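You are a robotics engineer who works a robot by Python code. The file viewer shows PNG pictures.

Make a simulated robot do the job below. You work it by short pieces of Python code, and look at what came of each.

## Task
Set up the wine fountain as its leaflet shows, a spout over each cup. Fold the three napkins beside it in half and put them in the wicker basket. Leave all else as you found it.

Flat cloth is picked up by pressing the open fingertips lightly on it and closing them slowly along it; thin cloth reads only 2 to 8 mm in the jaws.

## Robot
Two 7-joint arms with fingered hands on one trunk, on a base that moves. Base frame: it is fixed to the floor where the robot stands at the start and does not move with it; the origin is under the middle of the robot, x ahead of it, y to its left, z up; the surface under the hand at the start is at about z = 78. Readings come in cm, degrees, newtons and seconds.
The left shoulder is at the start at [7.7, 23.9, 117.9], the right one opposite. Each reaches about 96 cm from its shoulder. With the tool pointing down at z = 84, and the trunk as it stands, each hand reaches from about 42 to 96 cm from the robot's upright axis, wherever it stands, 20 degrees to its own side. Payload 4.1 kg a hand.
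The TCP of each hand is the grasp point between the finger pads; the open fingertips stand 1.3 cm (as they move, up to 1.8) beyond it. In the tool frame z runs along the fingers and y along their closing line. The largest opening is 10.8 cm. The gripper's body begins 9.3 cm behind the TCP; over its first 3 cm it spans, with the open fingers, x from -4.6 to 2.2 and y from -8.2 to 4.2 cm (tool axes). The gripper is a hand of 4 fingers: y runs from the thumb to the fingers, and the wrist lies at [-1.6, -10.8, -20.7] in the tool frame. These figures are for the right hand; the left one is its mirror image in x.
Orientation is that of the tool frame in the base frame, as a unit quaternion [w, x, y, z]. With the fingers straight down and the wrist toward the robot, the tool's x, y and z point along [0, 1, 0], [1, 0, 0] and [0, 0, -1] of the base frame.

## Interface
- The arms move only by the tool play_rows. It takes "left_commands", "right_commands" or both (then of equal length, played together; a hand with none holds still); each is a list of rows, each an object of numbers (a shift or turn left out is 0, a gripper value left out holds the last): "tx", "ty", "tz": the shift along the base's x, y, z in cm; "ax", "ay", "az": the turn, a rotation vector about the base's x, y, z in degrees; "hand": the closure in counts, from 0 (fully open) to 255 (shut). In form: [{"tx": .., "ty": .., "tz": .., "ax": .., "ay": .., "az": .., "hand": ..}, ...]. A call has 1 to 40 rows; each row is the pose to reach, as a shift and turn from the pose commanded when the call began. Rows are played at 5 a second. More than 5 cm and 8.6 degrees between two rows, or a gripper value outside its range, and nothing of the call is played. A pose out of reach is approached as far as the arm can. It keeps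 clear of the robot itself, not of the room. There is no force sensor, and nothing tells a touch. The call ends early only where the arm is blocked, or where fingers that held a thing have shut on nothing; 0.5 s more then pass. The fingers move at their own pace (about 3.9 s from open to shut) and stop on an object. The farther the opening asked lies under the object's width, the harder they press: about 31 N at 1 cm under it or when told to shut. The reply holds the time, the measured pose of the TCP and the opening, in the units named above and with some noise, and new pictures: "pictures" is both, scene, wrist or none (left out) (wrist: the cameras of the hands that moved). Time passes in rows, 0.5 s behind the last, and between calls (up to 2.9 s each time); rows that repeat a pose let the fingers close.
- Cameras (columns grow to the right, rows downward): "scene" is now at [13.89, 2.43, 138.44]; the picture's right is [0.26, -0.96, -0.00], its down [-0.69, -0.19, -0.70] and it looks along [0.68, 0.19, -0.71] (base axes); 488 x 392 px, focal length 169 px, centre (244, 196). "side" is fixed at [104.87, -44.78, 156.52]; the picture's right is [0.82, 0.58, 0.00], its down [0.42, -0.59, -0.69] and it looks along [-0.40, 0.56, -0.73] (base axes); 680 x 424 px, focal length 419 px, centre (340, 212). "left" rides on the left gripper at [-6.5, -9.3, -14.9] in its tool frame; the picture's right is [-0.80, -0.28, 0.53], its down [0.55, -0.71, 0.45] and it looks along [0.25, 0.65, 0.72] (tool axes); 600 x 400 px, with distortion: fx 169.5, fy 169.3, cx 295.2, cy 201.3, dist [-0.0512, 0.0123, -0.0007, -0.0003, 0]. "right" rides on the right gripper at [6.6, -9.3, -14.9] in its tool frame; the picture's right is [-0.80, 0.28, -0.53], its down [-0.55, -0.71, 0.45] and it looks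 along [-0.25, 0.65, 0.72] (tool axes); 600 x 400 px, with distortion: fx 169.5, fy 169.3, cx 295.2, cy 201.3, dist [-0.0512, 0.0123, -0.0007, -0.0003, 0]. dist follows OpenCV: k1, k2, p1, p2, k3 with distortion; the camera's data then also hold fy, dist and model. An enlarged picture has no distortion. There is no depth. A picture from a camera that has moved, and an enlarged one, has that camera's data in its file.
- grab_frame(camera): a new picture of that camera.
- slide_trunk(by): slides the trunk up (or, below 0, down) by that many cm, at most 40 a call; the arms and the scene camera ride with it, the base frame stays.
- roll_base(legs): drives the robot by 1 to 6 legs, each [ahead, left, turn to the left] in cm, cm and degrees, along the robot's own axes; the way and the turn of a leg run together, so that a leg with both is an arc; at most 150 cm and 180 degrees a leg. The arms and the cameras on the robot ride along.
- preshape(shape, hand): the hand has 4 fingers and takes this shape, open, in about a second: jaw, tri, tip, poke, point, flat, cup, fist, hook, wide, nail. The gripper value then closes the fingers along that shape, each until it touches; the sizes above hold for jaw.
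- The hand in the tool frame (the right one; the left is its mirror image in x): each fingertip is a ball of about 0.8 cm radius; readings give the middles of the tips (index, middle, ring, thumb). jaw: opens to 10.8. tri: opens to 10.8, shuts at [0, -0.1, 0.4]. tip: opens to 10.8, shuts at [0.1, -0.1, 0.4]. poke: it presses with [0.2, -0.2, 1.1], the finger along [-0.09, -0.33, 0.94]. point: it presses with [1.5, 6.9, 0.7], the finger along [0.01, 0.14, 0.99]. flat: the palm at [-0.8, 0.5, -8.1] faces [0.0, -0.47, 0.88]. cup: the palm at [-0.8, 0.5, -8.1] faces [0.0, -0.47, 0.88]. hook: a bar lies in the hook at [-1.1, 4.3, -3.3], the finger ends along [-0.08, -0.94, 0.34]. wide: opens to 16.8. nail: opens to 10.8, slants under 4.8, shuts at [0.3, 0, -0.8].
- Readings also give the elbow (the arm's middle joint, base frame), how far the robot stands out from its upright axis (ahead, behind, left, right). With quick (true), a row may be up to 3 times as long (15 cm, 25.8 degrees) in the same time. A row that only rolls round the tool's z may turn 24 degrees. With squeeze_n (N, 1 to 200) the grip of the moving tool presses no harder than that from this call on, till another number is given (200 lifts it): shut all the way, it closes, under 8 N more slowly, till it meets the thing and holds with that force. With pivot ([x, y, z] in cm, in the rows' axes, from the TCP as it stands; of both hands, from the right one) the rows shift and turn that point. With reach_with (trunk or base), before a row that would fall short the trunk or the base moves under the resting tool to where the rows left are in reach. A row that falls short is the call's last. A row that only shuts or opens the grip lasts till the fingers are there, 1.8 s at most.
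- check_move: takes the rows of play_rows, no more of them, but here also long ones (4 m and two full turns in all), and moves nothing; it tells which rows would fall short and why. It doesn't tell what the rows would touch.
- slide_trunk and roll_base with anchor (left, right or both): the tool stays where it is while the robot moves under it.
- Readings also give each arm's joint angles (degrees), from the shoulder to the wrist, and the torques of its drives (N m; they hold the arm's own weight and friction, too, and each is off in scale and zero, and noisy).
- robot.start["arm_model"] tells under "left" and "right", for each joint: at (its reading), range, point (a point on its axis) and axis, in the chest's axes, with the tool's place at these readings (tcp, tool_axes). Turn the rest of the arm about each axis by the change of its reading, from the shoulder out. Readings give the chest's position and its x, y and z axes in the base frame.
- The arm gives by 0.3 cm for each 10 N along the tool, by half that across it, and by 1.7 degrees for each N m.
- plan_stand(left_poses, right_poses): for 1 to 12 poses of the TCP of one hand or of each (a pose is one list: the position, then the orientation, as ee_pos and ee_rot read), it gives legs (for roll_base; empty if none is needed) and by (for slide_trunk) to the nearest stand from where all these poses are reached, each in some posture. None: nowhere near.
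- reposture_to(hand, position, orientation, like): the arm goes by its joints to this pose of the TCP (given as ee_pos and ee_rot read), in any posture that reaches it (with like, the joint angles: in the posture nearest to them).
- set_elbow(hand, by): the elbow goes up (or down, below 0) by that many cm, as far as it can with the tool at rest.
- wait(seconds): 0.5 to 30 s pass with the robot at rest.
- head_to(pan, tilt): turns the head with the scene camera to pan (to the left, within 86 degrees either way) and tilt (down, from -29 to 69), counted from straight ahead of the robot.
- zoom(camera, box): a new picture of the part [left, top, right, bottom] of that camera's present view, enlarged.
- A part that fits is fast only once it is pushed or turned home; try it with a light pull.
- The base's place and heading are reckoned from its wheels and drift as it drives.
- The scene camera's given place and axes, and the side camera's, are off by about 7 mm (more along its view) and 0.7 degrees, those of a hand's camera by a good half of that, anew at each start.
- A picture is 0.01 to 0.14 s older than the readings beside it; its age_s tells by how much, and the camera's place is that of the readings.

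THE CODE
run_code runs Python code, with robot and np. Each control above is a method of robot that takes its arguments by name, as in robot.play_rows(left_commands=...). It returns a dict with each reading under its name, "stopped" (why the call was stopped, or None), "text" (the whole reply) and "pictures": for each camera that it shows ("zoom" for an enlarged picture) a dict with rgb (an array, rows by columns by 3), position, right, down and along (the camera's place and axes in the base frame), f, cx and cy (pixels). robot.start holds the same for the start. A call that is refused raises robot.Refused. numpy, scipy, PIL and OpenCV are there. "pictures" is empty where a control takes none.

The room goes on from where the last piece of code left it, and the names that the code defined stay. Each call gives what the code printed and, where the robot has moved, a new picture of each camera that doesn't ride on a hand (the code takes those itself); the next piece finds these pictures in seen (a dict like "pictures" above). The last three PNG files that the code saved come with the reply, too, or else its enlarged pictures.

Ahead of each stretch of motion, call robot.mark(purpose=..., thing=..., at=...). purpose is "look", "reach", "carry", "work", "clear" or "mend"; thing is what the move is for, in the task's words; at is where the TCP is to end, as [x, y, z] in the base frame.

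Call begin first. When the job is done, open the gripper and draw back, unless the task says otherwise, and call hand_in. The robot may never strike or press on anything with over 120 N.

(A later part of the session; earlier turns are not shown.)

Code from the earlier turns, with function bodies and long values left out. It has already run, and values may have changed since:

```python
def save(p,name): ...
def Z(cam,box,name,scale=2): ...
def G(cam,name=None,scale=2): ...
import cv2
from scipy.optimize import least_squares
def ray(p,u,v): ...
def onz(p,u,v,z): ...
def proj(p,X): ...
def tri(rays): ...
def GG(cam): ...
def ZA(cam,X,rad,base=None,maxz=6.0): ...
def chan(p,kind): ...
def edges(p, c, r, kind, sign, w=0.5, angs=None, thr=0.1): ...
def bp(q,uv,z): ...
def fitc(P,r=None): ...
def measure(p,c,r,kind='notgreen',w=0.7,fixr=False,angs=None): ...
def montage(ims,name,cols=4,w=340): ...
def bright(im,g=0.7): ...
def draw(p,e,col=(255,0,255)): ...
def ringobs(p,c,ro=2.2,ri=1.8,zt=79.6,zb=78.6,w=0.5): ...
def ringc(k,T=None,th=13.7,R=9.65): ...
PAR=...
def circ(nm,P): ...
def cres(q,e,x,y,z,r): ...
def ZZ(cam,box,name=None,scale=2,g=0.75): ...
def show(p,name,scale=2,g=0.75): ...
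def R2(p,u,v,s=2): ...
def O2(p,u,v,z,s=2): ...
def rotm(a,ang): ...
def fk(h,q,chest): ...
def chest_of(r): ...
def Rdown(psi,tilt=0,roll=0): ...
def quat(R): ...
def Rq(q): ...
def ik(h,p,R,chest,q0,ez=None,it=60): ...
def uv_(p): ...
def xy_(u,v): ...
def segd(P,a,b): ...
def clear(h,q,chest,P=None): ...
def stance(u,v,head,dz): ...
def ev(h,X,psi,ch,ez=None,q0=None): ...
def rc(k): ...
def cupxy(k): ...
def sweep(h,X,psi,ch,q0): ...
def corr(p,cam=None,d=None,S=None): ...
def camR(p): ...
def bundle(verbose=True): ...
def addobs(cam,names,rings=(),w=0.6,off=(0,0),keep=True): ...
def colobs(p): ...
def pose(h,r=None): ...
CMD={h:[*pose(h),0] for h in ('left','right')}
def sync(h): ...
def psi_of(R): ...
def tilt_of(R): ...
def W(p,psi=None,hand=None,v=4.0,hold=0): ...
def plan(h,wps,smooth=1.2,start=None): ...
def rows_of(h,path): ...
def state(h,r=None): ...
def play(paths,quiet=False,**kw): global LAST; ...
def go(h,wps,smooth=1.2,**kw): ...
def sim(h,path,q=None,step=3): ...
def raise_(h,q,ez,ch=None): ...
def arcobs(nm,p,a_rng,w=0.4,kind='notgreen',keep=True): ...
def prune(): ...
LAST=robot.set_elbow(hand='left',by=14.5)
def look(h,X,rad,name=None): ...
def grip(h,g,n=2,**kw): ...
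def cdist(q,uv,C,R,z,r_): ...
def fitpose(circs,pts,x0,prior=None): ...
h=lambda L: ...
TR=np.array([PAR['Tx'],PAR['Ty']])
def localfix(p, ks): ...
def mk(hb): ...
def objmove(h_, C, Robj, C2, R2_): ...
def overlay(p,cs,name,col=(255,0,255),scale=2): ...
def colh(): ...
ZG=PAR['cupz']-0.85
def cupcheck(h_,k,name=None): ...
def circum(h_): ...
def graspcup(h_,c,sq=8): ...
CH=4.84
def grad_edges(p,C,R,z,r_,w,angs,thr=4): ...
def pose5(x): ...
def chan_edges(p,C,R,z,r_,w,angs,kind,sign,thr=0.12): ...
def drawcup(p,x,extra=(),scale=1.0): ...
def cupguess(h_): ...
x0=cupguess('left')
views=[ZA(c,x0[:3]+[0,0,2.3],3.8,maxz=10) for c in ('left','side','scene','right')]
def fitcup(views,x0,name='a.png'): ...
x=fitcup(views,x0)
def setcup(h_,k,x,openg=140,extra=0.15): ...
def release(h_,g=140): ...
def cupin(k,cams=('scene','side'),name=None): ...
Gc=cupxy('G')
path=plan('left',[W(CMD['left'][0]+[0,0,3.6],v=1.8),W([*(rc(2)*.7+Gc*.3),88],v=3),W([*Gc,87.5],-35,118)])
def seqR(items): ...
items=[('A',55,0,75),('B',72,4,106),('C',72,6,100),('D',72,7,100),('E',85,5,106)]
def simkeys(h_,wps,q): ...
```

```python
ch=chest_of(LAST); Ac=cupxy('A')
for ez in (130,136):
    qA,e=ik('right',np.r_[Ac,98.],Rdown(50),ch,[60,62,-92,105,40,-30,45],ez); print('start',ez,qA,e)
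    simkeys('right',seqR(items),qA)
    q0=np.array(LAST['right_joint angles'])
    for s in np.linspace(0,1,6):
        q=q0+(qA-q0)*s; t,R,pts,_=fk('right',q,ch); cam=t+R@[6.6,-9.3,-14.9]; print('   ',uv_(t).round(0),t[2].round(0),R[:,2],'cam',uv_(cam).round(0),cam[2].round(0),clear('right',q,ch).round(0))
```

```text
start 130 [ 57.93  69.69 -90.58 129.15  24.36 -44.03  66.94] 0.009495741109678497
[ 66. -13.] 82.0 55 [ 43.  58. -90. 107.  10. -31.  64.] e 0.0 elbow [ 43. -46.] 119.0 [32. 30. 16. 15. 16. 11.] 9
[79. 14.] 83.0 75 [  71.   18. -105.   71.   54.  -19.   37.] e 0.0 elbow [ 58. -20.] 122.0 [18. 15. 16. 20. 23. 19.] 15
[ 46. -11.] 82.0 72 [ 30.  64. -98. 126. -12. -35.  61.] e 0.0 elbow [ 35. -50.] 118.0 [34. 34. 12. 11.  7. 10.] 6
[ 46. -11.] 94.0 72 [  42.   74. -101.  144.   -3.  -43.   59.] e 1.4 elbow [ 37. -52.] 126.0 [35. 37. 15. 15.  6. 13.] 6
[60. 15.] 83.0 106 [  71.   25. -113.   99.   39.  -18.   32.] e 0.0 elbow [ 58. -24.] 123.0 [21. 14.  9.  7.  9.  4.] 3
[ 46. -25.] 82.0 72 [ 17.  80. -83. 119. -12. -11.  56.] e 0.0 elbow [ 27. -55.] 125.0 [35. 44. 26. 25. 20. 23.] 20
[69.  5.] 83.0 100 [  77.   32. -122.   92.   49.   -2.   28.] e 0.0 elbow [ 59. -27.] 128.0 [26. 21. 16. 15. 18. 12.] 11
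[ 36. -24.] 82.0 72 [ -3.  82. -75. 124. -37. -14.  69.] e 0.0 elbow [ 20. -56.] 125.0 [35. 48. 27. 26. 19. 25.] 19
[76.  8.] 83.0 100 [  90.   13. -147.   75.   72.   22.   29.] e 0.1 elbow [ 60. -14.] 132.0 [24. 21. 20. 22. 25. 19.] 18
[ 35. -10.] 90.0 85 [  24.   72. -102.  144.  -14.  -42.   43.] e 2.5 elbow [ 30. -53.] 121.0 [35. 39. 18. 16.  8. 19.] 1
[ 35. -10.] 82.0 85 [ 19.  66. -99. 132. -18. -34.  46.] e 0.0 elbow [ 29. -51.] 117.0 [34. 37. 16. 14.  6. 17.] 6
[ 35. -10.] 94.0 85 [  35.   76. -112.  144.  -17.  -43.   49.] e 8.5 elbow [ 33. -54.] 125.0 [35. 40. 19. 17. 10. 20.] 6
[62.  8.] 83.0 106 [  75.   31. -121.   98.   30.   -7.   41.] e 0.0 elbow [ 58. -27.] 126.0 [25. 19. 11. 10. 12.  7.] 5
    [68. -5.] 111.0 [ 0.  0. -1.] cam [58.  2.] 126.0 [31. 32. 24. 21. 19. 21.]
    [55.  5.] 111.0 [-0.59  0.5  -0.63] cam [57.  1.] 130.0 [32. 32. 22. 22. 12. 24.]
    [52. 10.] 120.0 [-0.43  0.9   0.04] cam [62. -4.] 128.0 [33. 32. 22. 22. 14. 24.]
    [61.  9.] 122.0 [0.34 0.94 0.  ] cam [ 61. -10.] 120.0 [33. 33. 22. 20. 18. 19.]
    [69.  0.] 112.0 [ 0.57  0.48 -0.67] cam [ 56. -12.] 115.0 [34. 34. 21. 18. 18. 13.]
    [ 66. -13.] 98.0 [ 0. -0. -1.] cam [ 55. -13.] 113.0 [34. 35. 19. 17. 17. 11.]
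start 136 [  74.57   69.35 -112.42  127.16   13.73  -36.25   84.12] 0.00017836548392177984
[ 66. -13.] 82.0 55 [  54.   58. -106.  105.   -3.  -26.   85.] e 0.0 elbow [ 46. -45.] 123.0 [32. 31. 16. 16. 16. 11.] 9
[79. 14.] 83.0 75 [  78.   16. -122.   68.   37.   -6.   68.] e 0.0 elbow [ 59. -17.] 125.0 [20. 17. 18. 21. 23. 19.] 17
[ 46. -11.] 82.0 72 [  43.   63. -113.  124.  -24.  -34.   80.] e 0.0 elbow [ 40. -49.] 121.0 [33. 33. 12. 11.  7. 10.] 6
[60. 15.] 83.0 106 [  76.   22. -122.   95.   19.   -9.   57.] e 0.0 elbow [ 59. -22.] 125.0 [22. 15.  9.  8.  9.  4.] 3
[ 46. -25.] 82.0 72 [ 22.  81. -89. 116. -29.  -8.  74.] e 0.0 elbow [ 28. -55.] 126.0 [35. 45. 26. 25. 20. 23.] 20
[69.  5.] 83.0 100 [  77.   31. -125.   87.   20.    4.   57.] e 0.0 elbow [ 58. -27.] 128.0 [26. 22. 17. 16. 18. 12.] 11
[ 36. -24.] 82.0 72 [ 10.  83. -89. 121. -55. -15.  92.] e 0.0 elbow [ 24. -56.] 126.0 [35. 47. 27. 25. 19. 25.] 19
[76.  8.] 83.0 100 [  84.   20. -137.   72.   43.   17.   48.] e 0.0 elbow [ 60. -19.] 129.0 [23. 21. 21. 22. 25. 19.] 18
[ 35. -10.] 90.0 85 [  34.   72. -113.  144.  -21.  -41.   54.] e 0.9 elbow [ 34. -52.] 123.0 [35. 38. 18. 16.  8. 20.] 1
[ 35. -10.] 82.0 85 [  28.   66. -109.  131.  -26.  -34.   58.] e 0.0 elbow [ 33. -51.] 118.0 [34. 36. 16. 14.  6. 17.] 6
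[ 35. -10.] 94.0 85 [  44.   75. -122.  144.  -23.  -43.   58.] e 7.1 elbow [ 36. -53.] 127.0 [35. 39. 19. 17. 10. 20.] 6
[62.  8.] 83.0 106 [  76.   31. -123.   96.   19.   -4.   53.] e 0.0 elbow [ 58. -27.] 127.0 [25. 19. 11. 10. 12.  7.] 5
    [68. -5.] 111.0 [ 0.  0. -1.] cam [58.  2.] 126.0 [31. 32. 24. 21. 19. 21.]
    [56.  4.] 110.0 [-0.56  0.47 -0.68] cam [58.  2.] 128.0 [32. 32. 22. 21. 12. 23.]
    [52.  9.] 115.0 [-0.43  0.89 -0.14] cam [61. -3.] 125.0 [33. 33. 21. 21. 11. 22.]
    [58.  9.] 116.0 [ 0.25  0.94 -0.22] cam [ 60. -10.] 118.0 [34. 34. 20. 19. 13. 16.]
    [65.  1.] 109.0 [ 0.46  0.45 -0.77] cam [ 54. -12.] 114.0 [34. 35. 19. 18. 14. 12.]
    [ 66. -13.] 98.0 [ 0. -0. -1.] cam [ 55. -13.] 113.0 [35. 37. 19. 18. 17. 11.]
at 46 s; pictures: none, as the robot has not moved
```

```python
def handsph(h_,op=5.7,cam=True):
    d=(op-3.2)/2; S=[]
    def link(a,b,ra,rb,n=4):
        for s in np.linspace(0,1,n): S.append(np.r_[np.array(a)*(1-s)+np.array(b)*s,ra*(1-s)+rb*s])
    for x,xb in ((0.95,1.2),(-0.95,-1.2)):
        link((x,2.3+d,.4),(x,3.3+d*.85,-1.3),.8,.95,3); link((x,3.3+d*.85,-1.3),(x*1.15,4.4+d*.55,-4.2),.95,1.1); link((x*1.15,4.4+d*.55,-4.2),(xb,2.5,-9),1.1,1.2,5)
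    link((-3.5,2.3,-9),(-3.5,3.6,-4.7),1.2,1.1); link((-3.5,3.6,-4.7),(-3.1,0.8,-4.6),1.1,1); link((-3.1,0.8,-4.6),(-2.7,-.7,-6.4),1,.8)
    link((-.25,-2.4-d,.35),(0,-3.3-d*.9,-1.5),.8,1,3); link((0,-3.3-d*.9,-1.5),(.3,-4.4-d*.6,-4.5),1,1.3); link((.3,-4.4-d*.6,-4.5),(0,-4,-9),1.5,2.1)
    for x in (-2.6,.3): link((x,1.8,-10.5),(x,-6.3,-13.5),2.2,2.4,6)
    link((-1.6,-5.5,-14),(-1.6,-10.8,-20.7),3.8,4.7)
    if cam: link((1.5,-7.5,-16.5),(6.6,-9.6,-15.8),1,2.2)
    S=np.array(S)
    if h_=='left': S[:,0]*=-1
    return S
ims=[]
P,R=pose('left'); S=handsph('left')
for cam in ('side','scene','right'):
    p=ZA(cam,P+R@[0,-3,-9],15); q=corr(p); im=bright(p['rgb'],.7).copy(); X=P+S[:,:3]@R.T; uv=proj(q,X)
    for (u,v),X_,r_ in zip(uv,X,S[:,3]): cv2.circle(im,(int(u),int(v)),int(r_*q['f']/((X_-q['position'])@q['along'])),(255,0,255),1)
    ims.append(im)
montage(ims,'a.png',2,700)
```

```text
at 46 s; pictures: a.png
```

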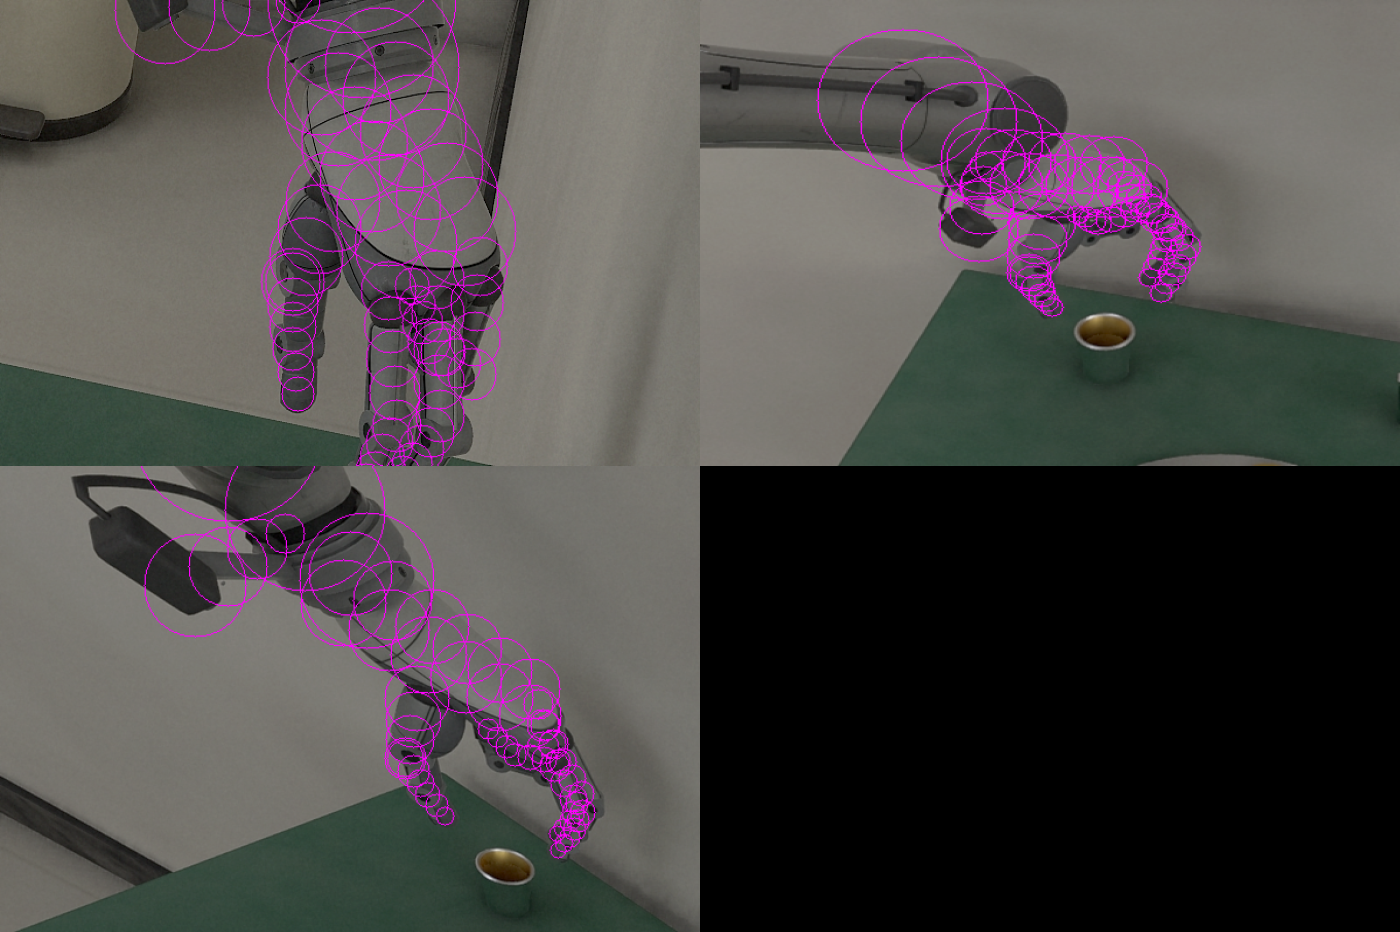

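```python
_hs=handsph
def handsph(h_,op=5.7):
    S=_hs('right',op); S[:,1]+=np.where((S[:,1]>3.5)&(S[:,2]<-1),0.4,0)
    bar=np.array([np.r_[np.array([6.8,-9.8,-15.6])+s*np.array([-.8,.28,-.53]),2.0] for s in (-4,-2,0,2,4)])
    S=np.vstack([S,bar])
    if h_=='left': S[:,0]*=-1
    return S
from scipy.spatial import cKDTree
def cyl(c,z0,z1,r0,r1,n=36):
    a=np.linspace(0,2*np.pi,n,endpoint=False); m=max(2,int((z1-z0)/0.5))
    return np.vstack([np.c_[c[0]+(r0+(r1-r0)*s)*np.cos(a),c[1]+(r0+(r1-r0)*s)*np.sin(a),np.full(n,z0+(z1-z0)*s)] for s in np.linspace(0,1,m)])
GOB=np.array([PAR['gobx'],PAR['goby']]); BOWL=np.array([PAR['bowlx'],PAR['bowly']])
LEAF=np.array([[*xy_(32.2+s*(47.2-32.2),v),78.2+s*26.4] for s in np.linspace(0,1,40) for v in np.linspace(-4.2,38.2,60)])
SUP=np.array([[*xy_(32.2+a*12+b*18.5,v),78.3+a*21] for v in (3,31) for a in np.linspace(0,1,25) for b in np.linspace(0,1,25) if a+b<=1])
WORLD={'leaf':np.vstack([LEAF,SUP]),'gob':np.vstack([cyl(GOB,83,89.6,2.6,3),cyl(GOB,78.1,83,3,1)]),'col':np.vstack([cyl(TR,79,86,1.94,1.85),cyl(TR,86,87.8,.85,.85)]),
 'bowl':np.vstack([cyl(BOWL,78.1,83.6,3,5.05),cyl(BOWL,79,81.5,9.3,7.5,72)])}
for k in 'ABCDEFG': WORLD[k]=cyl(cupxy(k),78.1,83.1,1.6,2.07)
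def ringcup(k): return cyl(rc(k),78.9,83.9,1.6,2.07)
WORLD['r2']=ringcup(2)
def hclear(h_,P,R,op=5.7,skip=(),held=None,world=None):
    S=handsph(h_,op)
    if held=='cup': S=np.vstack([S,[[0,0,z,2.05] for z in (0,1,2)],[[x,y,3.6,.6] for x,y in ((1.1,0),(-1.1,0),(0,1.1),(0,-1.1))]])
    X=np.array(P)+S[:,:3]@R.T; best=(99,None)
    for k,pts in (world or WORLD).items():
        if k in skip: continue
        key=id(pts)
        if key not in TREES: TREES[key]=(cKDTree(pts),pts)
        d=(TREES[key][0].query(X)[0]-S[:,3]).min()
        if d<best[0]: best=(round(float(d),1),k)
    return best
TREES={}
for c in 'ABCDE':
    print(c,[(ps,min(hclear('right',[*cupxy(c),z],Rdown(ps),5.5,[c]) for z in (82.1,84,87,90))) for ps in range(15,121,15)])
Wf=dict(WORLD); 
for k in (0,4,6): Wf['r%d'%k]=ringcup(k)
for k in (0,4,6,5,7):
    print(k,[(ps,min(hclear('right',[*rc(k),z],Rdown(ps),5.0,['r%d'%k,'A','B'],world=Wf) for z in (82.9,85,88,91))) for ps in range(45,136,15)])
for k in (1,3):
    print(k,[(ps,min(hclear('left',[*rc(k),z],Rdown(ps),5.0,['r%d'%k,'G','F'],world=Wf) for z in (82.9,85,88,91))) for ps in range(0,-121,-15)])
```

```text
A [(15, (2.2, 'gob')), (30, (2.7, 'gob')), (45, (3.7, 'gob')), (60, (4.1, 'gob')), (75, (5.1, 'gob')), (90, (6.5, 'bowl')), (105, (6.3, 'gob')), (120, (5.4, 'gob'))]
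B [(15, (-0.8, 'gob')), (30, (-0.8, 'gob')), (45, (-0.5, 'gob')), (60, (-0.7, 'gob')), (75, (-0.3, 'gob')), (90, (0.4, 'gob')), (105, (1.3, 'gob')), (120, (1.7, 'leaf'))]
C [(15, (3.2, 'D')), (30, (3.6, 'D')), (45, (4.4, 'D')), (60, (5.5, 'D')), (75, (6.4, 'B')), (90, (5.9, 'B')), (105, (6.0, 'B')), (120, (5.9, 'B'))]
D [(15, (2.9, 'C')), (30, (2.9, 'C')), (45, (3.5, 'C')), (60, (4.0, 'C')), (75, (4.5, 'C')), (90, (5.2, 'E')), (105, (5.2, 'E')), (120, (5.2, 'E'))]
E [(15, (3.3, 'B')), (30, (2.9, 'leaf')), (45, (1.6, 'leaf')), (60, (0.7, 'leaf')), (75, (-0.0, 'leaf')), (90, (0.1, 'leaf')), (105, (-0.2, 'leaf')), (120, (0.4, 'leaf'))]
0 [(45, (2.7, 'col')), (60, (3.8, 'col')), (75, (5.0, 'col')), (90, (6.3, 'col')), (105, (6.6, 'col')), (120, (5.7, 'col')), (135, (4.4, 'col'))]
4 [(45, (-1.7, 'leaf')), (60, (-1.6, 'leaf')), (75, (-1.5, 'leaf')), (90, (-1.6, 'leaf')), (105, (0.3, 'leaf')), (120, (3.3, 'leaf')), (135, (5.1, 'col'))]
6 [(45, (4.4, 'col')), (60, (3.1, 'col')), (75, (2.1, 'col')), (90, (1.6, 'col')), (105, (1.8, 'col')), (120, (1.6, 'col')), (135, (2.1, 'col'))]
5 [(45, (-1.2, 'leaf')), (60, (-1.7, 'leaf')), (75, (-1.2, 'leaf')), (90, (0.3, 'leaf')), (105, (0.0, 'r4')), (120, (-0.0, 'r4')), (135, (-0.1, 'r4'))]
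7 [(45, (0.5, 'r6')), (60, (0.1, 'r0')), (75, (-0.0, 'r0')), (90, (-0.1, 'r0')), (105, (0.1, 'r0')), (120, (0.9, 'r0')), (135, (1.6, 'col'))]
1 [(0, (0.4, 'r2')), (-15, (0.4, 'r2')), (-30, (0.1, 'r0')), (-45, (-0.1, 'r0')), (-60, (-0.0, 'r0')), (-75, (0.0, 'r0')), (-90, (0.8, 'r0')), (-105, (1.6, 'col')), (-120, (1.8, 'col'))]
3 [(0, (0.4, 'leaf')), (-15, (-0.8, 'leaf')), (-30, (-1.0, 'leaf')), (-45, (-0.3, 'leaf')), (-60, (0.9, 'r4')), (-75, (0.1, 'r4')), (-90, (-0.1, 'r4')), (-105, (-0.0, 'r4')), (-120, (0.1, 'r4'))]
at 46 s; pictures: none, as the robot has not moved
```

```python
P,R=pose('left')
def toolgrid(p,P,R,xpl,name,S=None):
    q=corr(p); im=cv2.resize(bright(p['rgb'],.6),None,fx=2,fy=2,interpolation=cv2.INTER_CUBIC)
    for y in range(-8,9):
        a=(proj(q,[P+R@[xpl,y,2],P+R@[xpl,y,-10]])*2).astype(int); cv2.line(im,tuple(a[0]),tuple(a[1]),(255,255,0) if y%5==0 else (120,120,200),1)
    for z in range(-10,3):
        a=(proj(q,[P+R@[xpl,-8,z],P+R@[xpl,8,z]])*2).astype(int); cv2.line(im,tuple(a[0]),tuple(a[1]),(255,255,0) if z%5==0 else (120,120,200),1)
    save(im,name)
p=ZA('scene',P+R@[0,0,-3],8,maxz=10); print(R.T@(corr(p)['position']-P)); toolgrid(p,P,R,-1.0,'a.png')
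p=ZA('right',P+R@[0,0,-3],8,maxz=10); print(R.T@(corr(p)['position']-P)); toolgrid(p,P,R,-1.0,'b.png')
```

```text
[-61.98 -23.78 -67.14]
[-40.25   1.81 -37.69]
at 46 s; pictures: a.png, b.png
```

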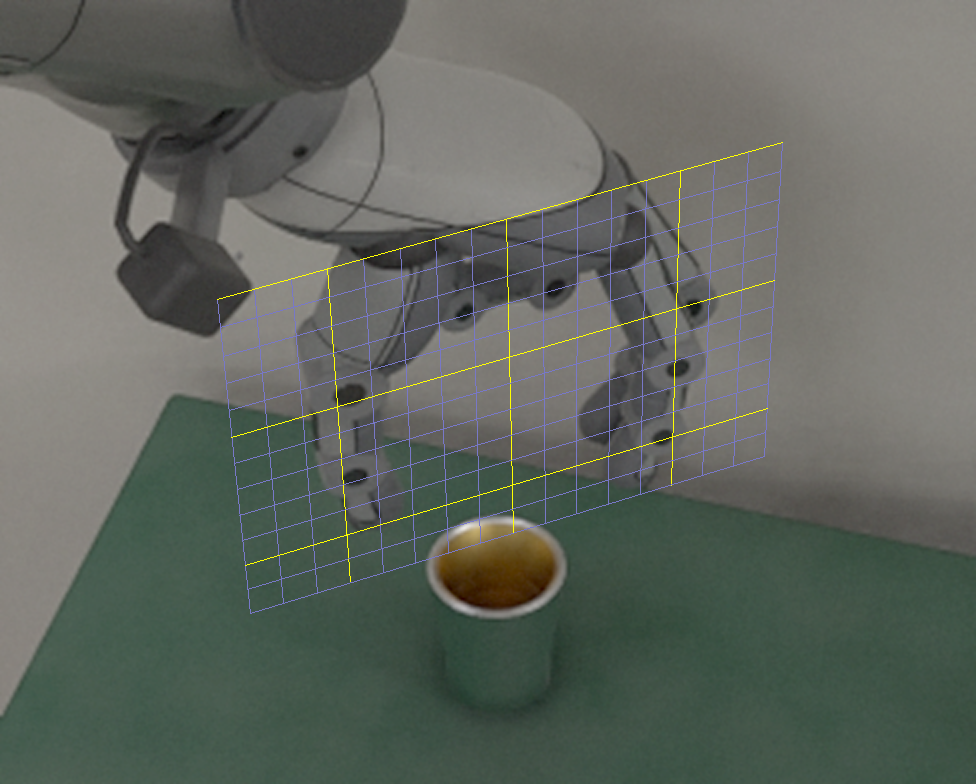

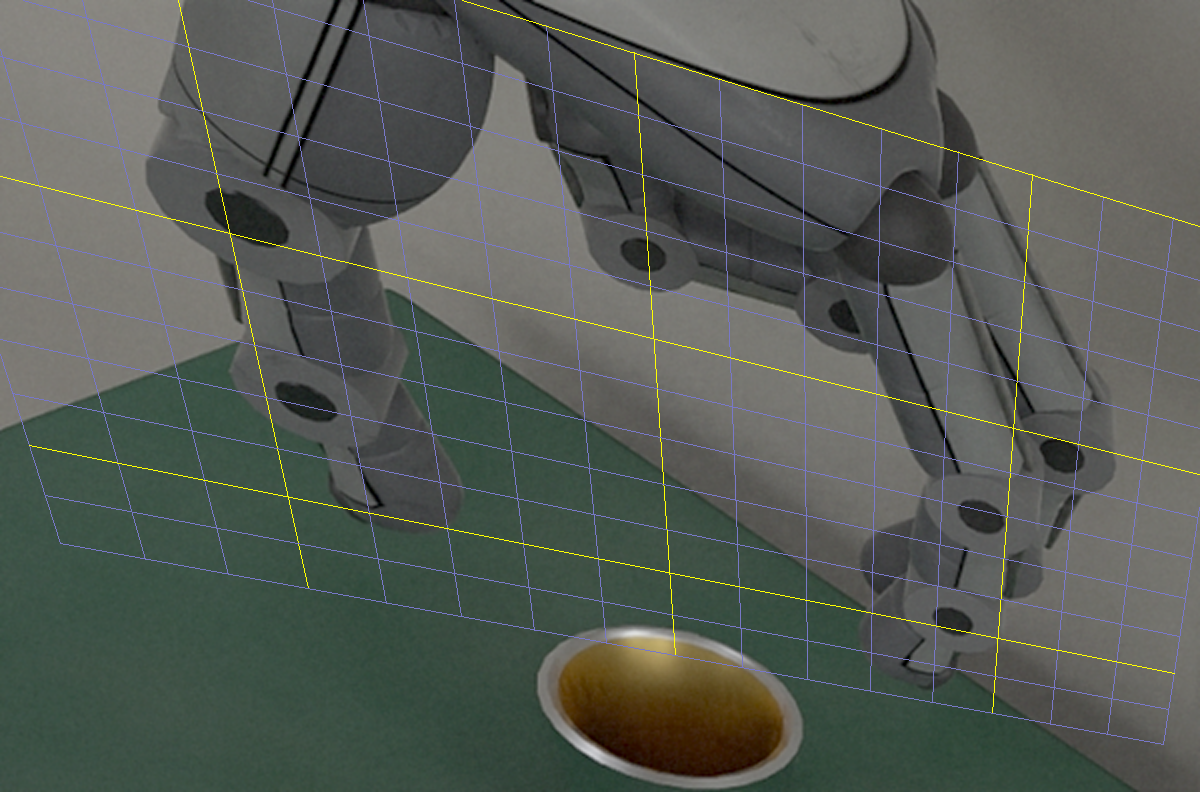

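```python
def T3(u,v,z): return np.r_[xy_(u,v),z]
def opof(g): return max(3.2,10.5-g*0.0403)
def chk(h_,path,q=None,skip=(),held=None,world=None,verbose=True):
    q=np.array(LAST[h_+'_joint angles'] if q is None else q,float); ch=chest_of(LAST); worst=(99,);wa=99;we=0
    for i,(p,R,g) in enumerate(path):
        q,e=ik(h_,p,R,ch,q,None,15); wa=min(wa,clear(h_,q,ch)[:4].min()); we=max(we,e)
        c=hclear(h_,p,R,opof(g),skip,held,world)
        if c[0]<worst[0]: worst=(*c,i,uv_(p).round(0).tolist(),round(float(p[2])))
    if verbose: print(len(path),'rows; hand',worst,'arm',round(wa,1),'ik',round(we,1),'q',q.round(0),'elbow z',fk(h_,q,ch)[2][3][2].round(0))
    return q
ZH=85.9
def PA(k,z): return np.r_[cupxy(k),z]
def PR(k,z): return np.r_[rc(k),z]
GO=122
ROUTE={
'A':dict(to=[W(PA('A',ZH),75,GO)],k=0,carry=[W(PA('A',85.5),v=1.8),W(T3(70,-4,86.3),v=3),W(PR(0,85.8),75),W(PR(0,84.6),v=1)]),
'C':dict(to=[W(PR(0,86.3),v=1.8),W(T3(74,2,88),v=3.5,hand=GO),W(T3(66,-15,89)),W(T3(57,-23.5,88.5),85),W(PA('C',ZH+.8),85),W(PA('C',ZH),v=1.5)],k=4,
    carry=[W(PA('C',85.5),v=1.8),W(T3(59,-23,86.5),92),W(T3(66,-14,86.5),102),W(T3(63,1,86.3),117),W(PR(4,85.4),122,v=3),W(PR(4,84.6),v=1)]),
'D':dict(to=[W(PR(4,86),v=1.8),W(T3(63,2,87),v=3.5,hand=GO),W(T3(66,-14,88),105),W(T3(58,-23.5,88),92),W(PA('D',ZH+.8),75),W(PA('D',ZH),v=1.5)],k=6,
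    carry=[W(PA('D',85.5),v=1.8),W(T3(58,-23,86.5),75),W(T3(67,-14,86.5),72),W(PR(6,85.6),68),W(PR(6,84.6),v=1)]),
'B':dict(to=[W(PR(6,86.3),v=1.8),W(T3(67,-14,88),80,hand=135),W(T3(58,-23.5,88),97),W(T3(48,-21,87),110),W(PA('B',ZH),116,v=3)],k=5,
    carry=[W(PA('B',85.5),v=1.8),W(T3(47,-21,86.5),110,v=3),W(T3(59,-23,86.5),100),W(T3(66,-14,86.5),90),W(T3(62,0,86.3),80),W(PR(5,85.6),75,v=3),W(PR(5,84.9),v=1)]),
'E':dict(to=[W(PR(5,86),v=1.8),W(T3(63,0,86.8),v=3.5,hand=GO),W(T3(66,-14,88),70),W(T3(58,-22,88),55),W(T3(44,-18,87),40),W(PA('E',ZH),30,v=3)],k=7,
    carry=[W(PA('E',85.5),v=1.8),W(T3(44,-18,86.5),42,v=3),W(T3(59,-21,86.5),70),W(T3(71,-9,87),105),W(PR(7,85.8),130),W(PR(7,84.9),v=1)]),
}
ch=chest_of(LAST); qA,e=ik('right',np.r_[Ac,97.],Rdown(62),ch,[60,62,-92,105,40,-30,45],131); print(qA)
q=qA; st=(np.r_[Ac,97.],Rdown(62),0); Wd=dict(WORLD); prev=None
for c,ro in ROUTE.items():
    print(c)
    pa_=plan('right',ro['to']+[W(PA(c,ZG))],start=st); q=chk('right',pa_,q,[c,prev],world=Wd); st=(*pa_[-1][:2],255); Wd.pop(c)
    pa_=plan('right',ro['carry']+[W(PR(ro['k'],82.9 if ro['k']%2==0 else 83.3))],start=st); q=chk('right',pa_,q,held='cup',world=Wd); st=(*pa_[-1][:2],140 if ro['k']%2==0 else 148)
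    print('   release',hclear('right',st[0],st[1],opof(st[2]),world=Wd))
    prev='r%d'%ro['k']; Wd[prev]=ringcup(ro['k'])
```

```text
[ 60.24  70.24 -93.46 126.21  30.8  -33.88  52.59]
A
5 rows; hand (5.1, 'gob', 4, [66.0, -13.0], 82) arm 17.2 ik 0.0 q [ 52.  58. -99. 105.  27. -16.  39.] elbow z 123.0
14 rows; hand (5.0, 'col', 13, [79.0, 14.0], 83) arm 13.7 ik 0.0 q [  70.   18. -105.   71.   55.  -19.   36.] elbow z 121.0
   release (5.0, 'col')
C
19 rows; hand (4.0, 'gob', 14, [54.0, -24.0], 88) arm 14.7 ik 0.0 q [ 27.  81. -93. 121.  11.  -7.  26.] elbow z 127.0
20 rows; hand (3.8, 'gob', 4, [55.0, -24.0], 86) arm 10.0 ik 0.0 q [  84.   17. -130.   92.   39.    5.   34.] elbow z 129.0
   release (4.6, 'col')
D
22 rows; hand (3.5, 'gob', 12, [61.0, -21.0], 88) arm 10.0 ik 0.0 q [-10.  80. -66. 127. -14. -15.  41.] elbow z 124.0
19 rows; hand (2.7, 'col', 18, [69.0, 5.0], 83) arm 8.6 ik 0.0 q [ 50.  36. -87.  99.  26. -39.  46.] elbow z 114.0
   release (2.5, 'col')
B
19 rows; hand (1.2, 'gob', 15, [47.0, -15.0], 86) arm 8.6 ik 0.0 q [  55.   62. -116.  126.   37.  -16.   -3.] elbow z 125.0
20 rows; hand (1.2, 'gob', 3, [47.0, -15.0], 86) arm 3.0 ik 0.0 q [ 44.  34. -84. 107.  23. -46.  40.] elbow z 111.0
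   release (1.2, 'leaf')
E
21 rows; hand (1.3, 'leaf', 2, [62.0, 6.0], 86) arm 3.0 ik 0.0 q [-16.  48. -72. 132. -37. -65.  71.] elbow z 107.0
22 rows; hand (1.2, 'gob', 7, [49.0, -19.0], 86) arm 15.5 ik 1.1 q [  82.   11. -147.   47.   24.   49.   51.] elbow z 126.0
   release (1.7, 'r0')
at 46 s; pictures: none, as the robot has not moved
```

```python
robot.mark(purpose='reach',thing='cup',at=[*map(float,Ac),float(ZG)])
LAST=robot.preshape(shape='tri',hand='right')
LAST=robot.reposture_to(hand='right',position=[*map(float,Ac),97.0],orientation=[float(v) for v in quat(Rdown(62))],like=[float(v) for v in qA])
CMD['right']=[np.r_[Ac,97.],Rdown(62),0]; state('right'); print(LAST['text'][:200])
ims=addobs('right',['cupA','cupF','bowl','gob','cupG'],[0,1,4,5,6,7],w=0.6)
montage(ims,'a.png',6,250); show(GG('right'),'b.png')
```

```text
right t 50.8 pos [67.1   6.41 97.01] err [0.05 0.01 0.01] psi 61.9 tilt [0.14 0.08] open 10.53 
   q [58.1, 70.6, -90.5, 127.0, 32.0, -35.1, 50.8] elbow uvz [ 43. -49.] 130.4 clr [34. 36. 20. 18. 17. 12.] 
   tau [16.18, 10.45, 8.34, 2.58, -1.05, 0.49, -0.01] tips [[1.04, 6.15, 0.43], [-1.03, 6.14, 0.44], [-2.77, -0.84, -5.89], [-0.7, -6.1, 0.22]] stopped None
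time_s: 50.8
left_ee_pos: [77.37, 52.13, 87.47]
left_ee_rot: [0.0, 0.888, 0.46, -0.001]
left_opening: 5.71
left_shape: tri
left_fingertips: [[-0.98, 3.61, 0.45], [0.85, 3.54, 0.37], [2.72, -0.81, -6.0
right cupA [0.12 0.21] 51 0.004 True
right cupF [0.08 0.2 ] 57 0.017 True
right bowl [0.12 0.24] 16 0.012 False
right gob [0.1 0.2] 53 0.007 True
right cupG [0.06 0.2 ] 59 0.017 True
right 0 [0.05 0.18] [26, 16, 20] True
right 1 [0.07 0.24] [26, 15, 20] False
right 4 [0.03 0.21] [26, 16, 20] True
right 5 [0.06 0.2 ] [26, 16, 20] True
right 6 [0.06 0.19] [26, 16, 20] True
right 7 [0.06 0.18] [26, 16, 20] True
at 51 s; pictures: scene, side, a.png, b.png
```

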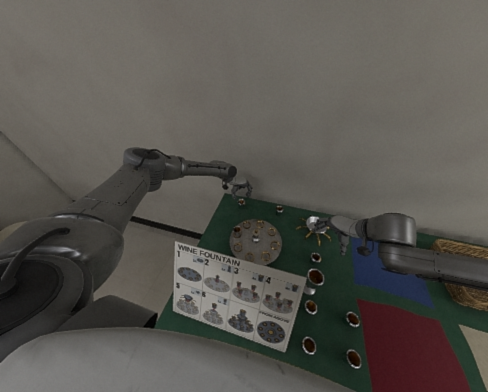

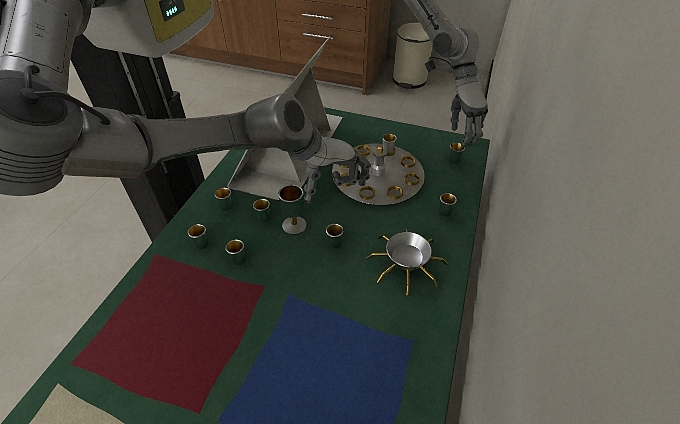

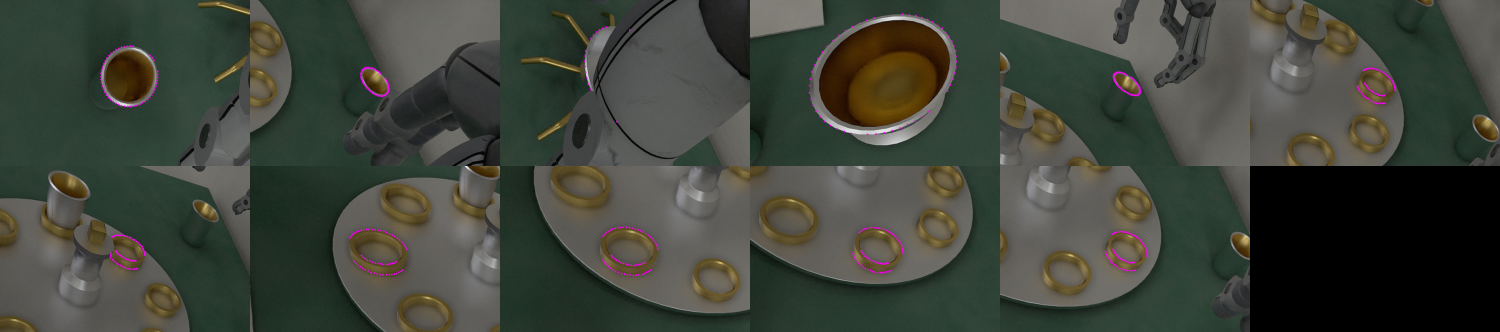

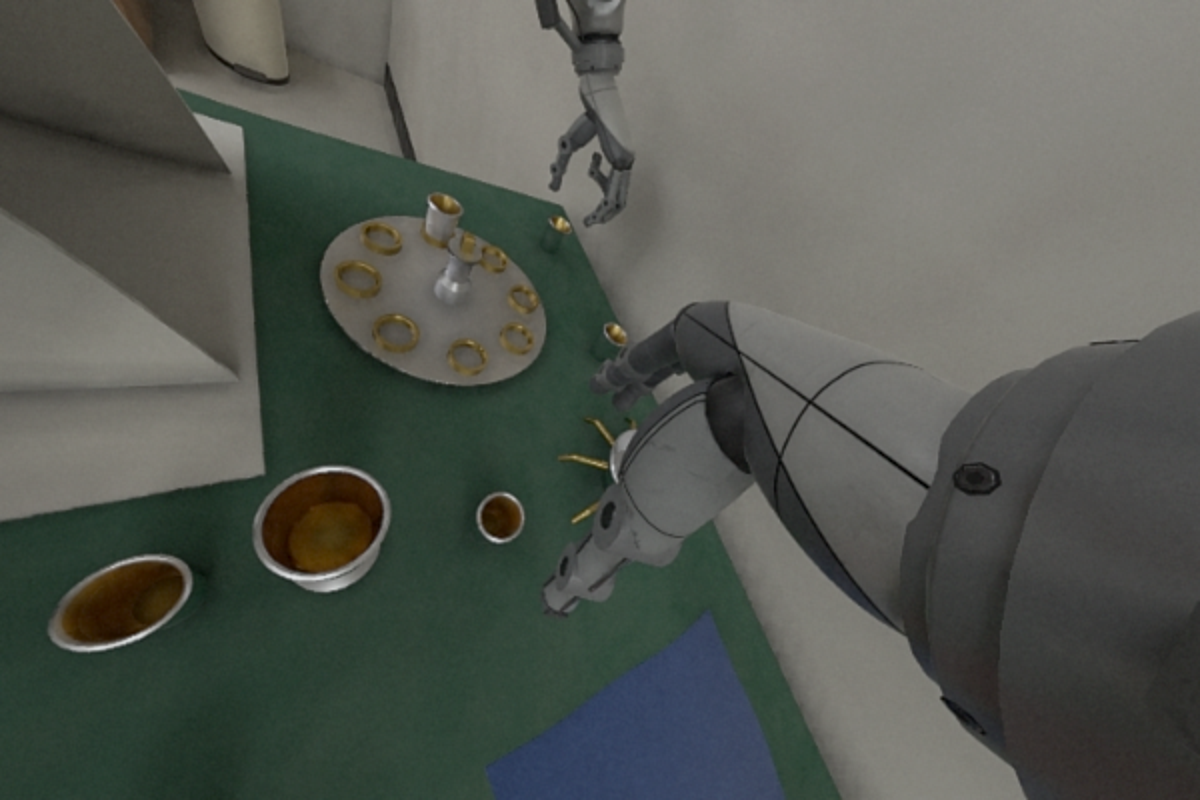

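```python
bundle(); TR=np.array([PAR['Tx'],PAR['Ty']]); Ac=cupxy('A')
r=go('right',[W(PA('A',ZH),75,GO,v=3)])
m=cupcheck('right','A','a.png')
```

```text
cupz 83.13±0.21, cupr 2.06±0.00, Tx 62.22±0.01, Ty 34.14±0.01, th 13.73±0.03, R 9.68±0.00, ro 2.13±0.00, ri 1.77±0.01, zt 80.12±0.21, zb 79.13±0.21, trayr 13.00±0.01, trayz 79.10±0.21, bowlx 83.88±0.02, bowly 11.20±0.02, bowlz 83.71±0.21, bowlr 5.00±0.01, gobx 55.37±0.02, goby 5.38±0.01, gobz 89.64±0.21, gobr 2.90±0.01, gobfz 78.54±0.21, gobfr 3.01±0.01, cupAx 66.93±0.01, cupAy 6.58±0.01, cupBx 47.35±0.02, cupBy 2.89±0.02, cupCx 51.44±0.02, cupCy -10.35±0.02, cupDx 40.94±0.02, cupDy -12.09±0.02, cupEx 36.68±0.02, cupEy 0.27±0.02, cupFx 84.08±0.01, cupFy 31.49±0.01, cupGx 77.23±0.01, cupGy 52.26±0.01, cupHx 63.24±0.01, cupHy 54.17±0.02, colx 49.14±0.01, coly 54.42±0.01, colbz 80.44±0.21, colbr 1.92±0.01, coltz 85.16±0.21, coltr 1.81±0.01
left [ 0.03 -0.33 -0.08  0.1  -0.19 -0.32] [0.11 0.09 0.15 0.03 0.02 0.02]
right [ 0.09  0.19  0.18 -0.09 -0.11  0.39] [0.11 0.1  0.15 0.02 0.03 0.02]
side [-0.67 -0.33 -0.4  -0.02  0.38 -0.02] [0.07 0.15 0.16 0.03 0.04 0.02]
scene [-0.44  0.35 -0.85 -0.01 -0.43 -0.12] [0.05 0.15 0.15 0.02 0.03 0.02]
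{0: array([-0.04,  0.06, -0.1 ])}
worst [(('colt', 'scene', 1), 1.7), (('cupA', 'left', 1), 1.8), ((3, 'left', 0), 1.5), ((4, 'left', 0), 1.9), ((5, 'left', 0), 1.2), ((3, 'right', 1), 1.3), ((4, 'right', 1), 2.0), ((6, 'right', 1), 1.4), ((2, 'left', 1), 1.4), ((3, 'left', 1), 1.9), ((4, 'left', 1), 2.0), ((6, 'left', 1), 1.3)]
right t 52.3 pos [66.94  6.56 85.88] err [ 0.01 -0.02 -0.02] psi 74.9 tilt [-0.08  0.24] open 5.91 
   q [54.3, 62.0, -98.0, 111.6, 31.1, -19.9, 36.7] elbow uvz [ 45. -47.] 125.2 clr [33. 32. 19. 17. 18. 13.] 
   tau [16.94, 10.25, 8.24, 3.0, -0.82, 0.72, 0.03] tips [[0.89, 3.57, 0.36], [-1.03, 3.62, 0.38], [-2.77, -0.84, -5.89], [-0.45, -3.8, 0.32]] stopped None
cup A off [ 0.01 -0.06] 49 0.015
at 52 s; pictures: scene, side, a.png
```

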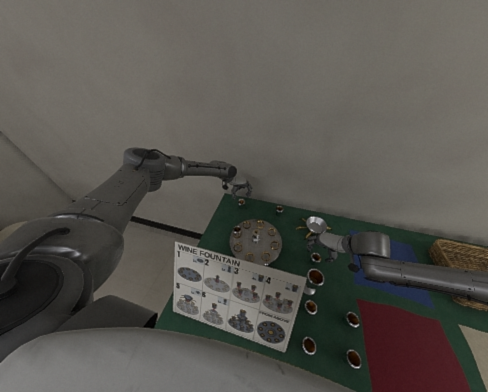

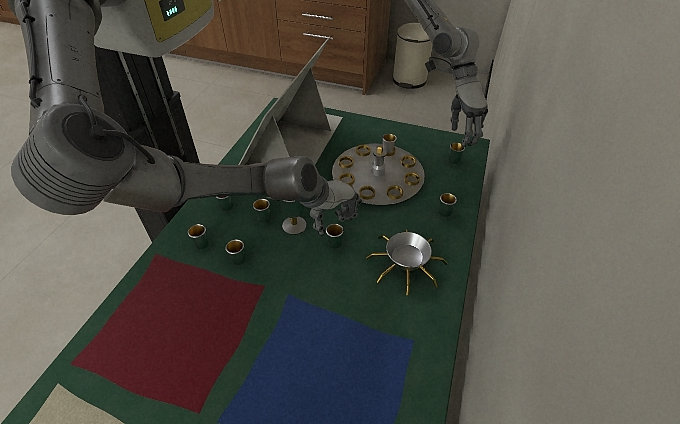

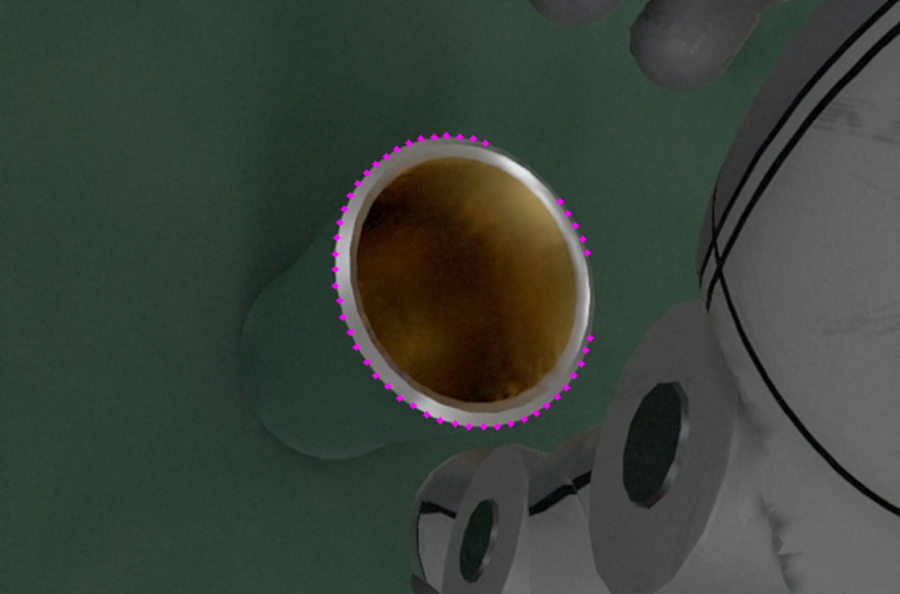

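```python
OFF={'left':np.array([0.0,0.0,0]),'right':np.array([0.0,0.0,0])}
CH=4.82; ZT=PAR['cupz']-CH; HELD={}
def graspcup(h_,c,zg=82.1,sq=8):
    R=CMD[h_][1]; P=np.r_[c,zg]
    path=plan(h_,[W([*P[:2],zg+2.4],v=1.6),W(P,v=1.3)]); path+=[(P,R,path[-1][2]),(P,R,255)]
    r=play({h_:path},squeeze_n=sq,quiet=True); c_,r_=circum(h_); HELD[h_]=pose(h_)[0][2]-ZT
    print('grip: open',r[h_+'_opening'],'circum',c_,round(r_,2),'err',pose(h_)[0]-P)
    assert 2.7<r[h_+'_opening']<3.9 and 2.25<r_<2.8
def cupguess(h_):
    p_,R=pose(h_); c,_=circum(h_); return np.r_[p_+R@[c[0],c[1],HELD[h_]],0,0]
def ringoff(h_,k,pic):
    # the target ring as the hand camera sees it: outer foot edge and inner top edge on the camera's side
    q=corr(pic); c=rc(k); a0=np.degrees(np.arctan2(*(q['position'][:2]-c)[::-1])); an=a0+np.arange(-70,71,4)
    e1=chan_edges(pic,np.r_[c,PAR['zb']],np.eye(3),0,PAR['ro'],0.3,an,'gold',1,0.1)
    e2=chan_edges(pic,np.r_[c,PAR['zt']],np.eye(3),0,PAR['ri'],0.3,an,'gold',-1,0.1)
    P1=bp(q,e1,PAR['zb']);P2=bp(q,e2,PAR['zt'])
    f=lambda x:np.r_[np.linalg.norm(P1[:,:2]-x,axis=1)-PAR['ro'],np.linalg.norm(P2[:,:2]-x,axis=1)-PAR['ri'],(x-c)*0.1]
    s=least_squares(f,c,loss='cauchy',f_scale=.04); print('ring seen off',s.x-c,len(e1),len(e2),(np.abs(s.fun)<.05).sum()); return s.x
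def hover(h_,k,cams=('scene','side')):
    x0=cupguess(h_); views=[ZA(c,x0[:3]+[0,0,2.0],3.9,maxz=10) for c in (h_,)+tuple(cams)]
    x=fitcup(views,x0); x1=fitcup(views[:1],x0,None); T=ringoff(h_,k,views[0])
    print('all views: off ring',x[:2]-rc(k),' hand view: off ring',x1[:2]-T+0*rc(k)); return x,x1,T
def setcup(h_,T,x,extra=0.15):
    C,R=pose5(x); z1=PAR['zt']+0.3
    P1,R1=objmove(h_,C,R,[*T,z1],np.eye(3)); P2=P1+[0,0,PAR['zb']-z1-extra]
    r=go(h_,[W(P1,R1,v=0.4),W(P2,v=0.6)],quiet=True); e=pose(h_)[0]-CMD[h_][0]; print('set: err',e,'open',r[h_+'_opening']); return e
graspcup('right',m[0])
robot.mark(purpose='carry',thing='cup',at=[*map(float,rc(0)),83.0])
WORLD.pop('A'); path=plan('right',[W(PA('A',85.5),v=1.8),W(T3(70,-4,86.3),v=3),W(PR(0,85.8),75),W(PR(0,84.6),v=1)]); chk('right',path,held='cup')
r=play({'right':path}); x,x1,T=hover('right',0)
```

```text
grip: open 3.07 circum [-0.13 -0.13] 2.49 err [-0.01 -0.02  0.01]
13 rows; hand (4.9, 'col', 9, [77.0, 10.0], 86) arm 13.6 ik 0.0 q [  70.   20. -101.   74.   55.  -23.   34.] elbow z 121.0
right t 59.2 pos [71.63 36.42 84.63] err [ 0.01 -0.02  0.03] psi 74.9 tilt [-0.1   0.13] open 3.0 
   q [69.6, 20.8, -100.1, 75.3, 53.2, -23.6, 34.9] elbow uvz [ 58. -21.] 121.6 clr [19. 15. 16. 19. 23. 18.] 
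   tau [23.1, 4.73, 8.68, 0.01, -0.85, 0.83, -0.08] tips [[1.01, 2.1, 0.47], [-0.89, 2.24, 0.38], [-2.76, -0.38, -7.14], [-0.17, -2.62, 0.36]] stopped None
cup [71.62 36.29 80.86  1.13 -1.23] vs guess [-0.07  0.03  0.03  1.13 -1.23] inl 192 / 255
cup [71.69 36.07 80.83 -1.34 -1.67] vs guess [-0.   -0.19 -0.01 -1.34 -1.67] inl 50 / 79
ring seen off [0.03 0.01] 26 34 54
all views: off ring [ 0.   -0.15]  hand view: off ring [ 0.04 -0.38]
at 59 s; pictures: scene, side, a.png
```

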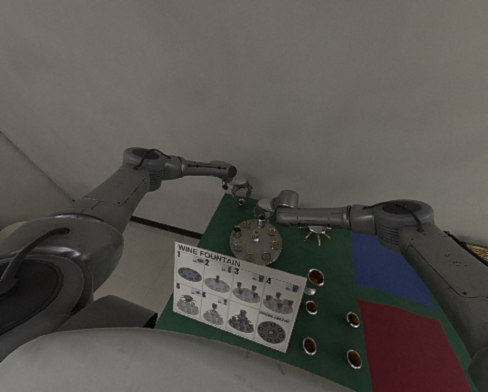

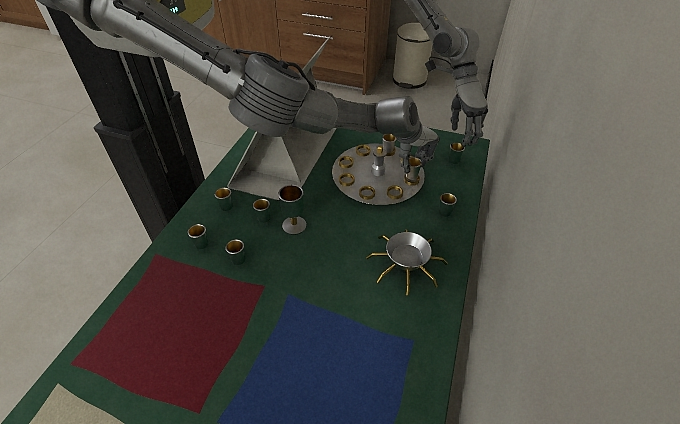

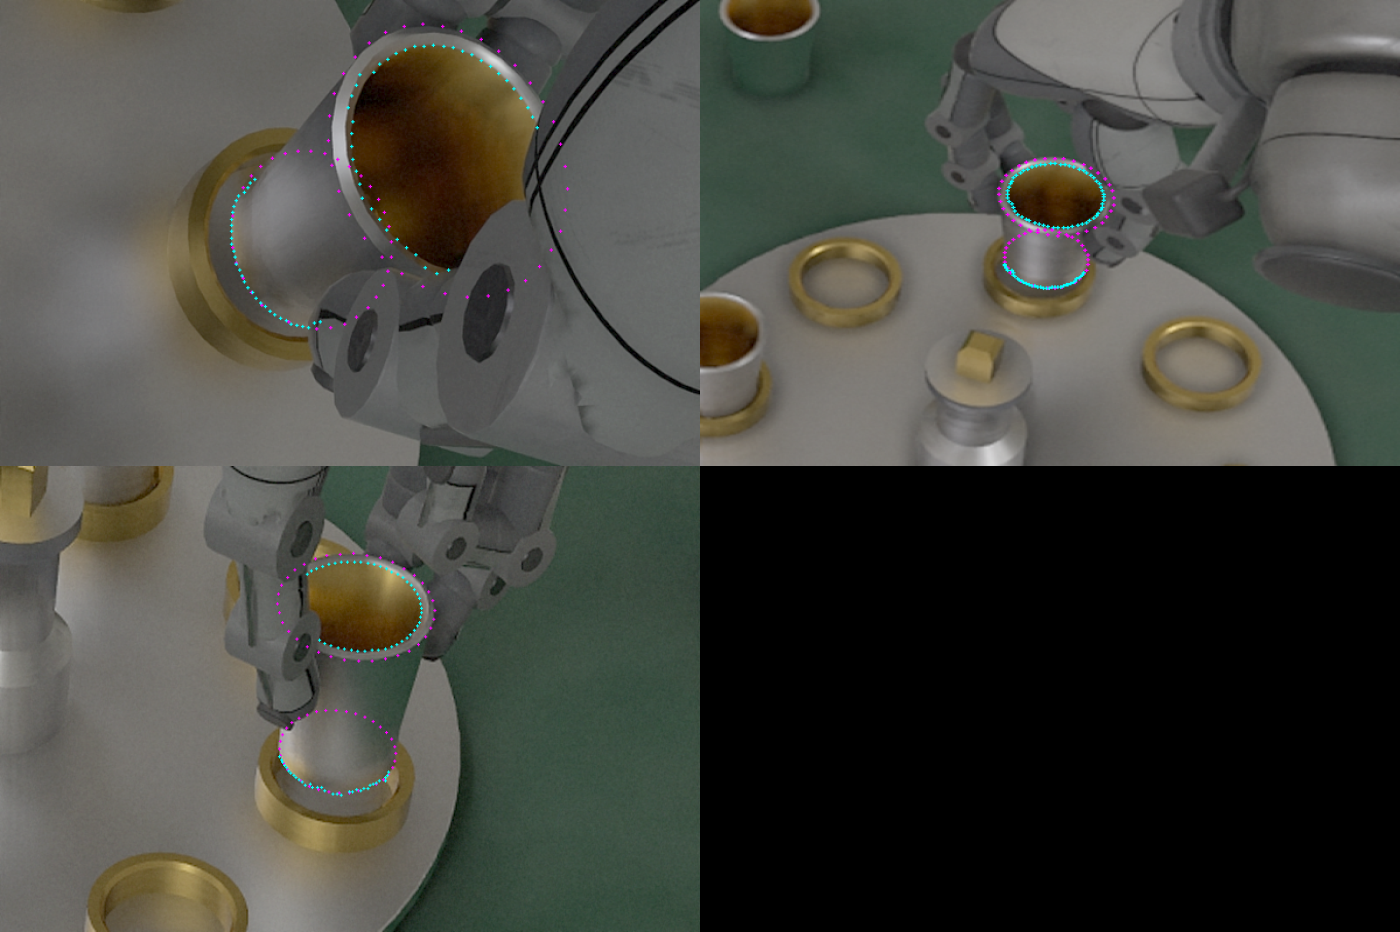

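```python
e=setcup('right',rc(0),x)
ims=cupin(0,('right','scene','side'),'a.png')
```

```text
set: err [0.09 0.   0.29] open 3.0
ring 0 right rim off [0.13 0.  ] 37
ring 0 scene rim off [0.11 0.06] 43
ring 0 side rim off [-0.04  0.13] 37
at 60 s; pictures: scene, side, a.png
```

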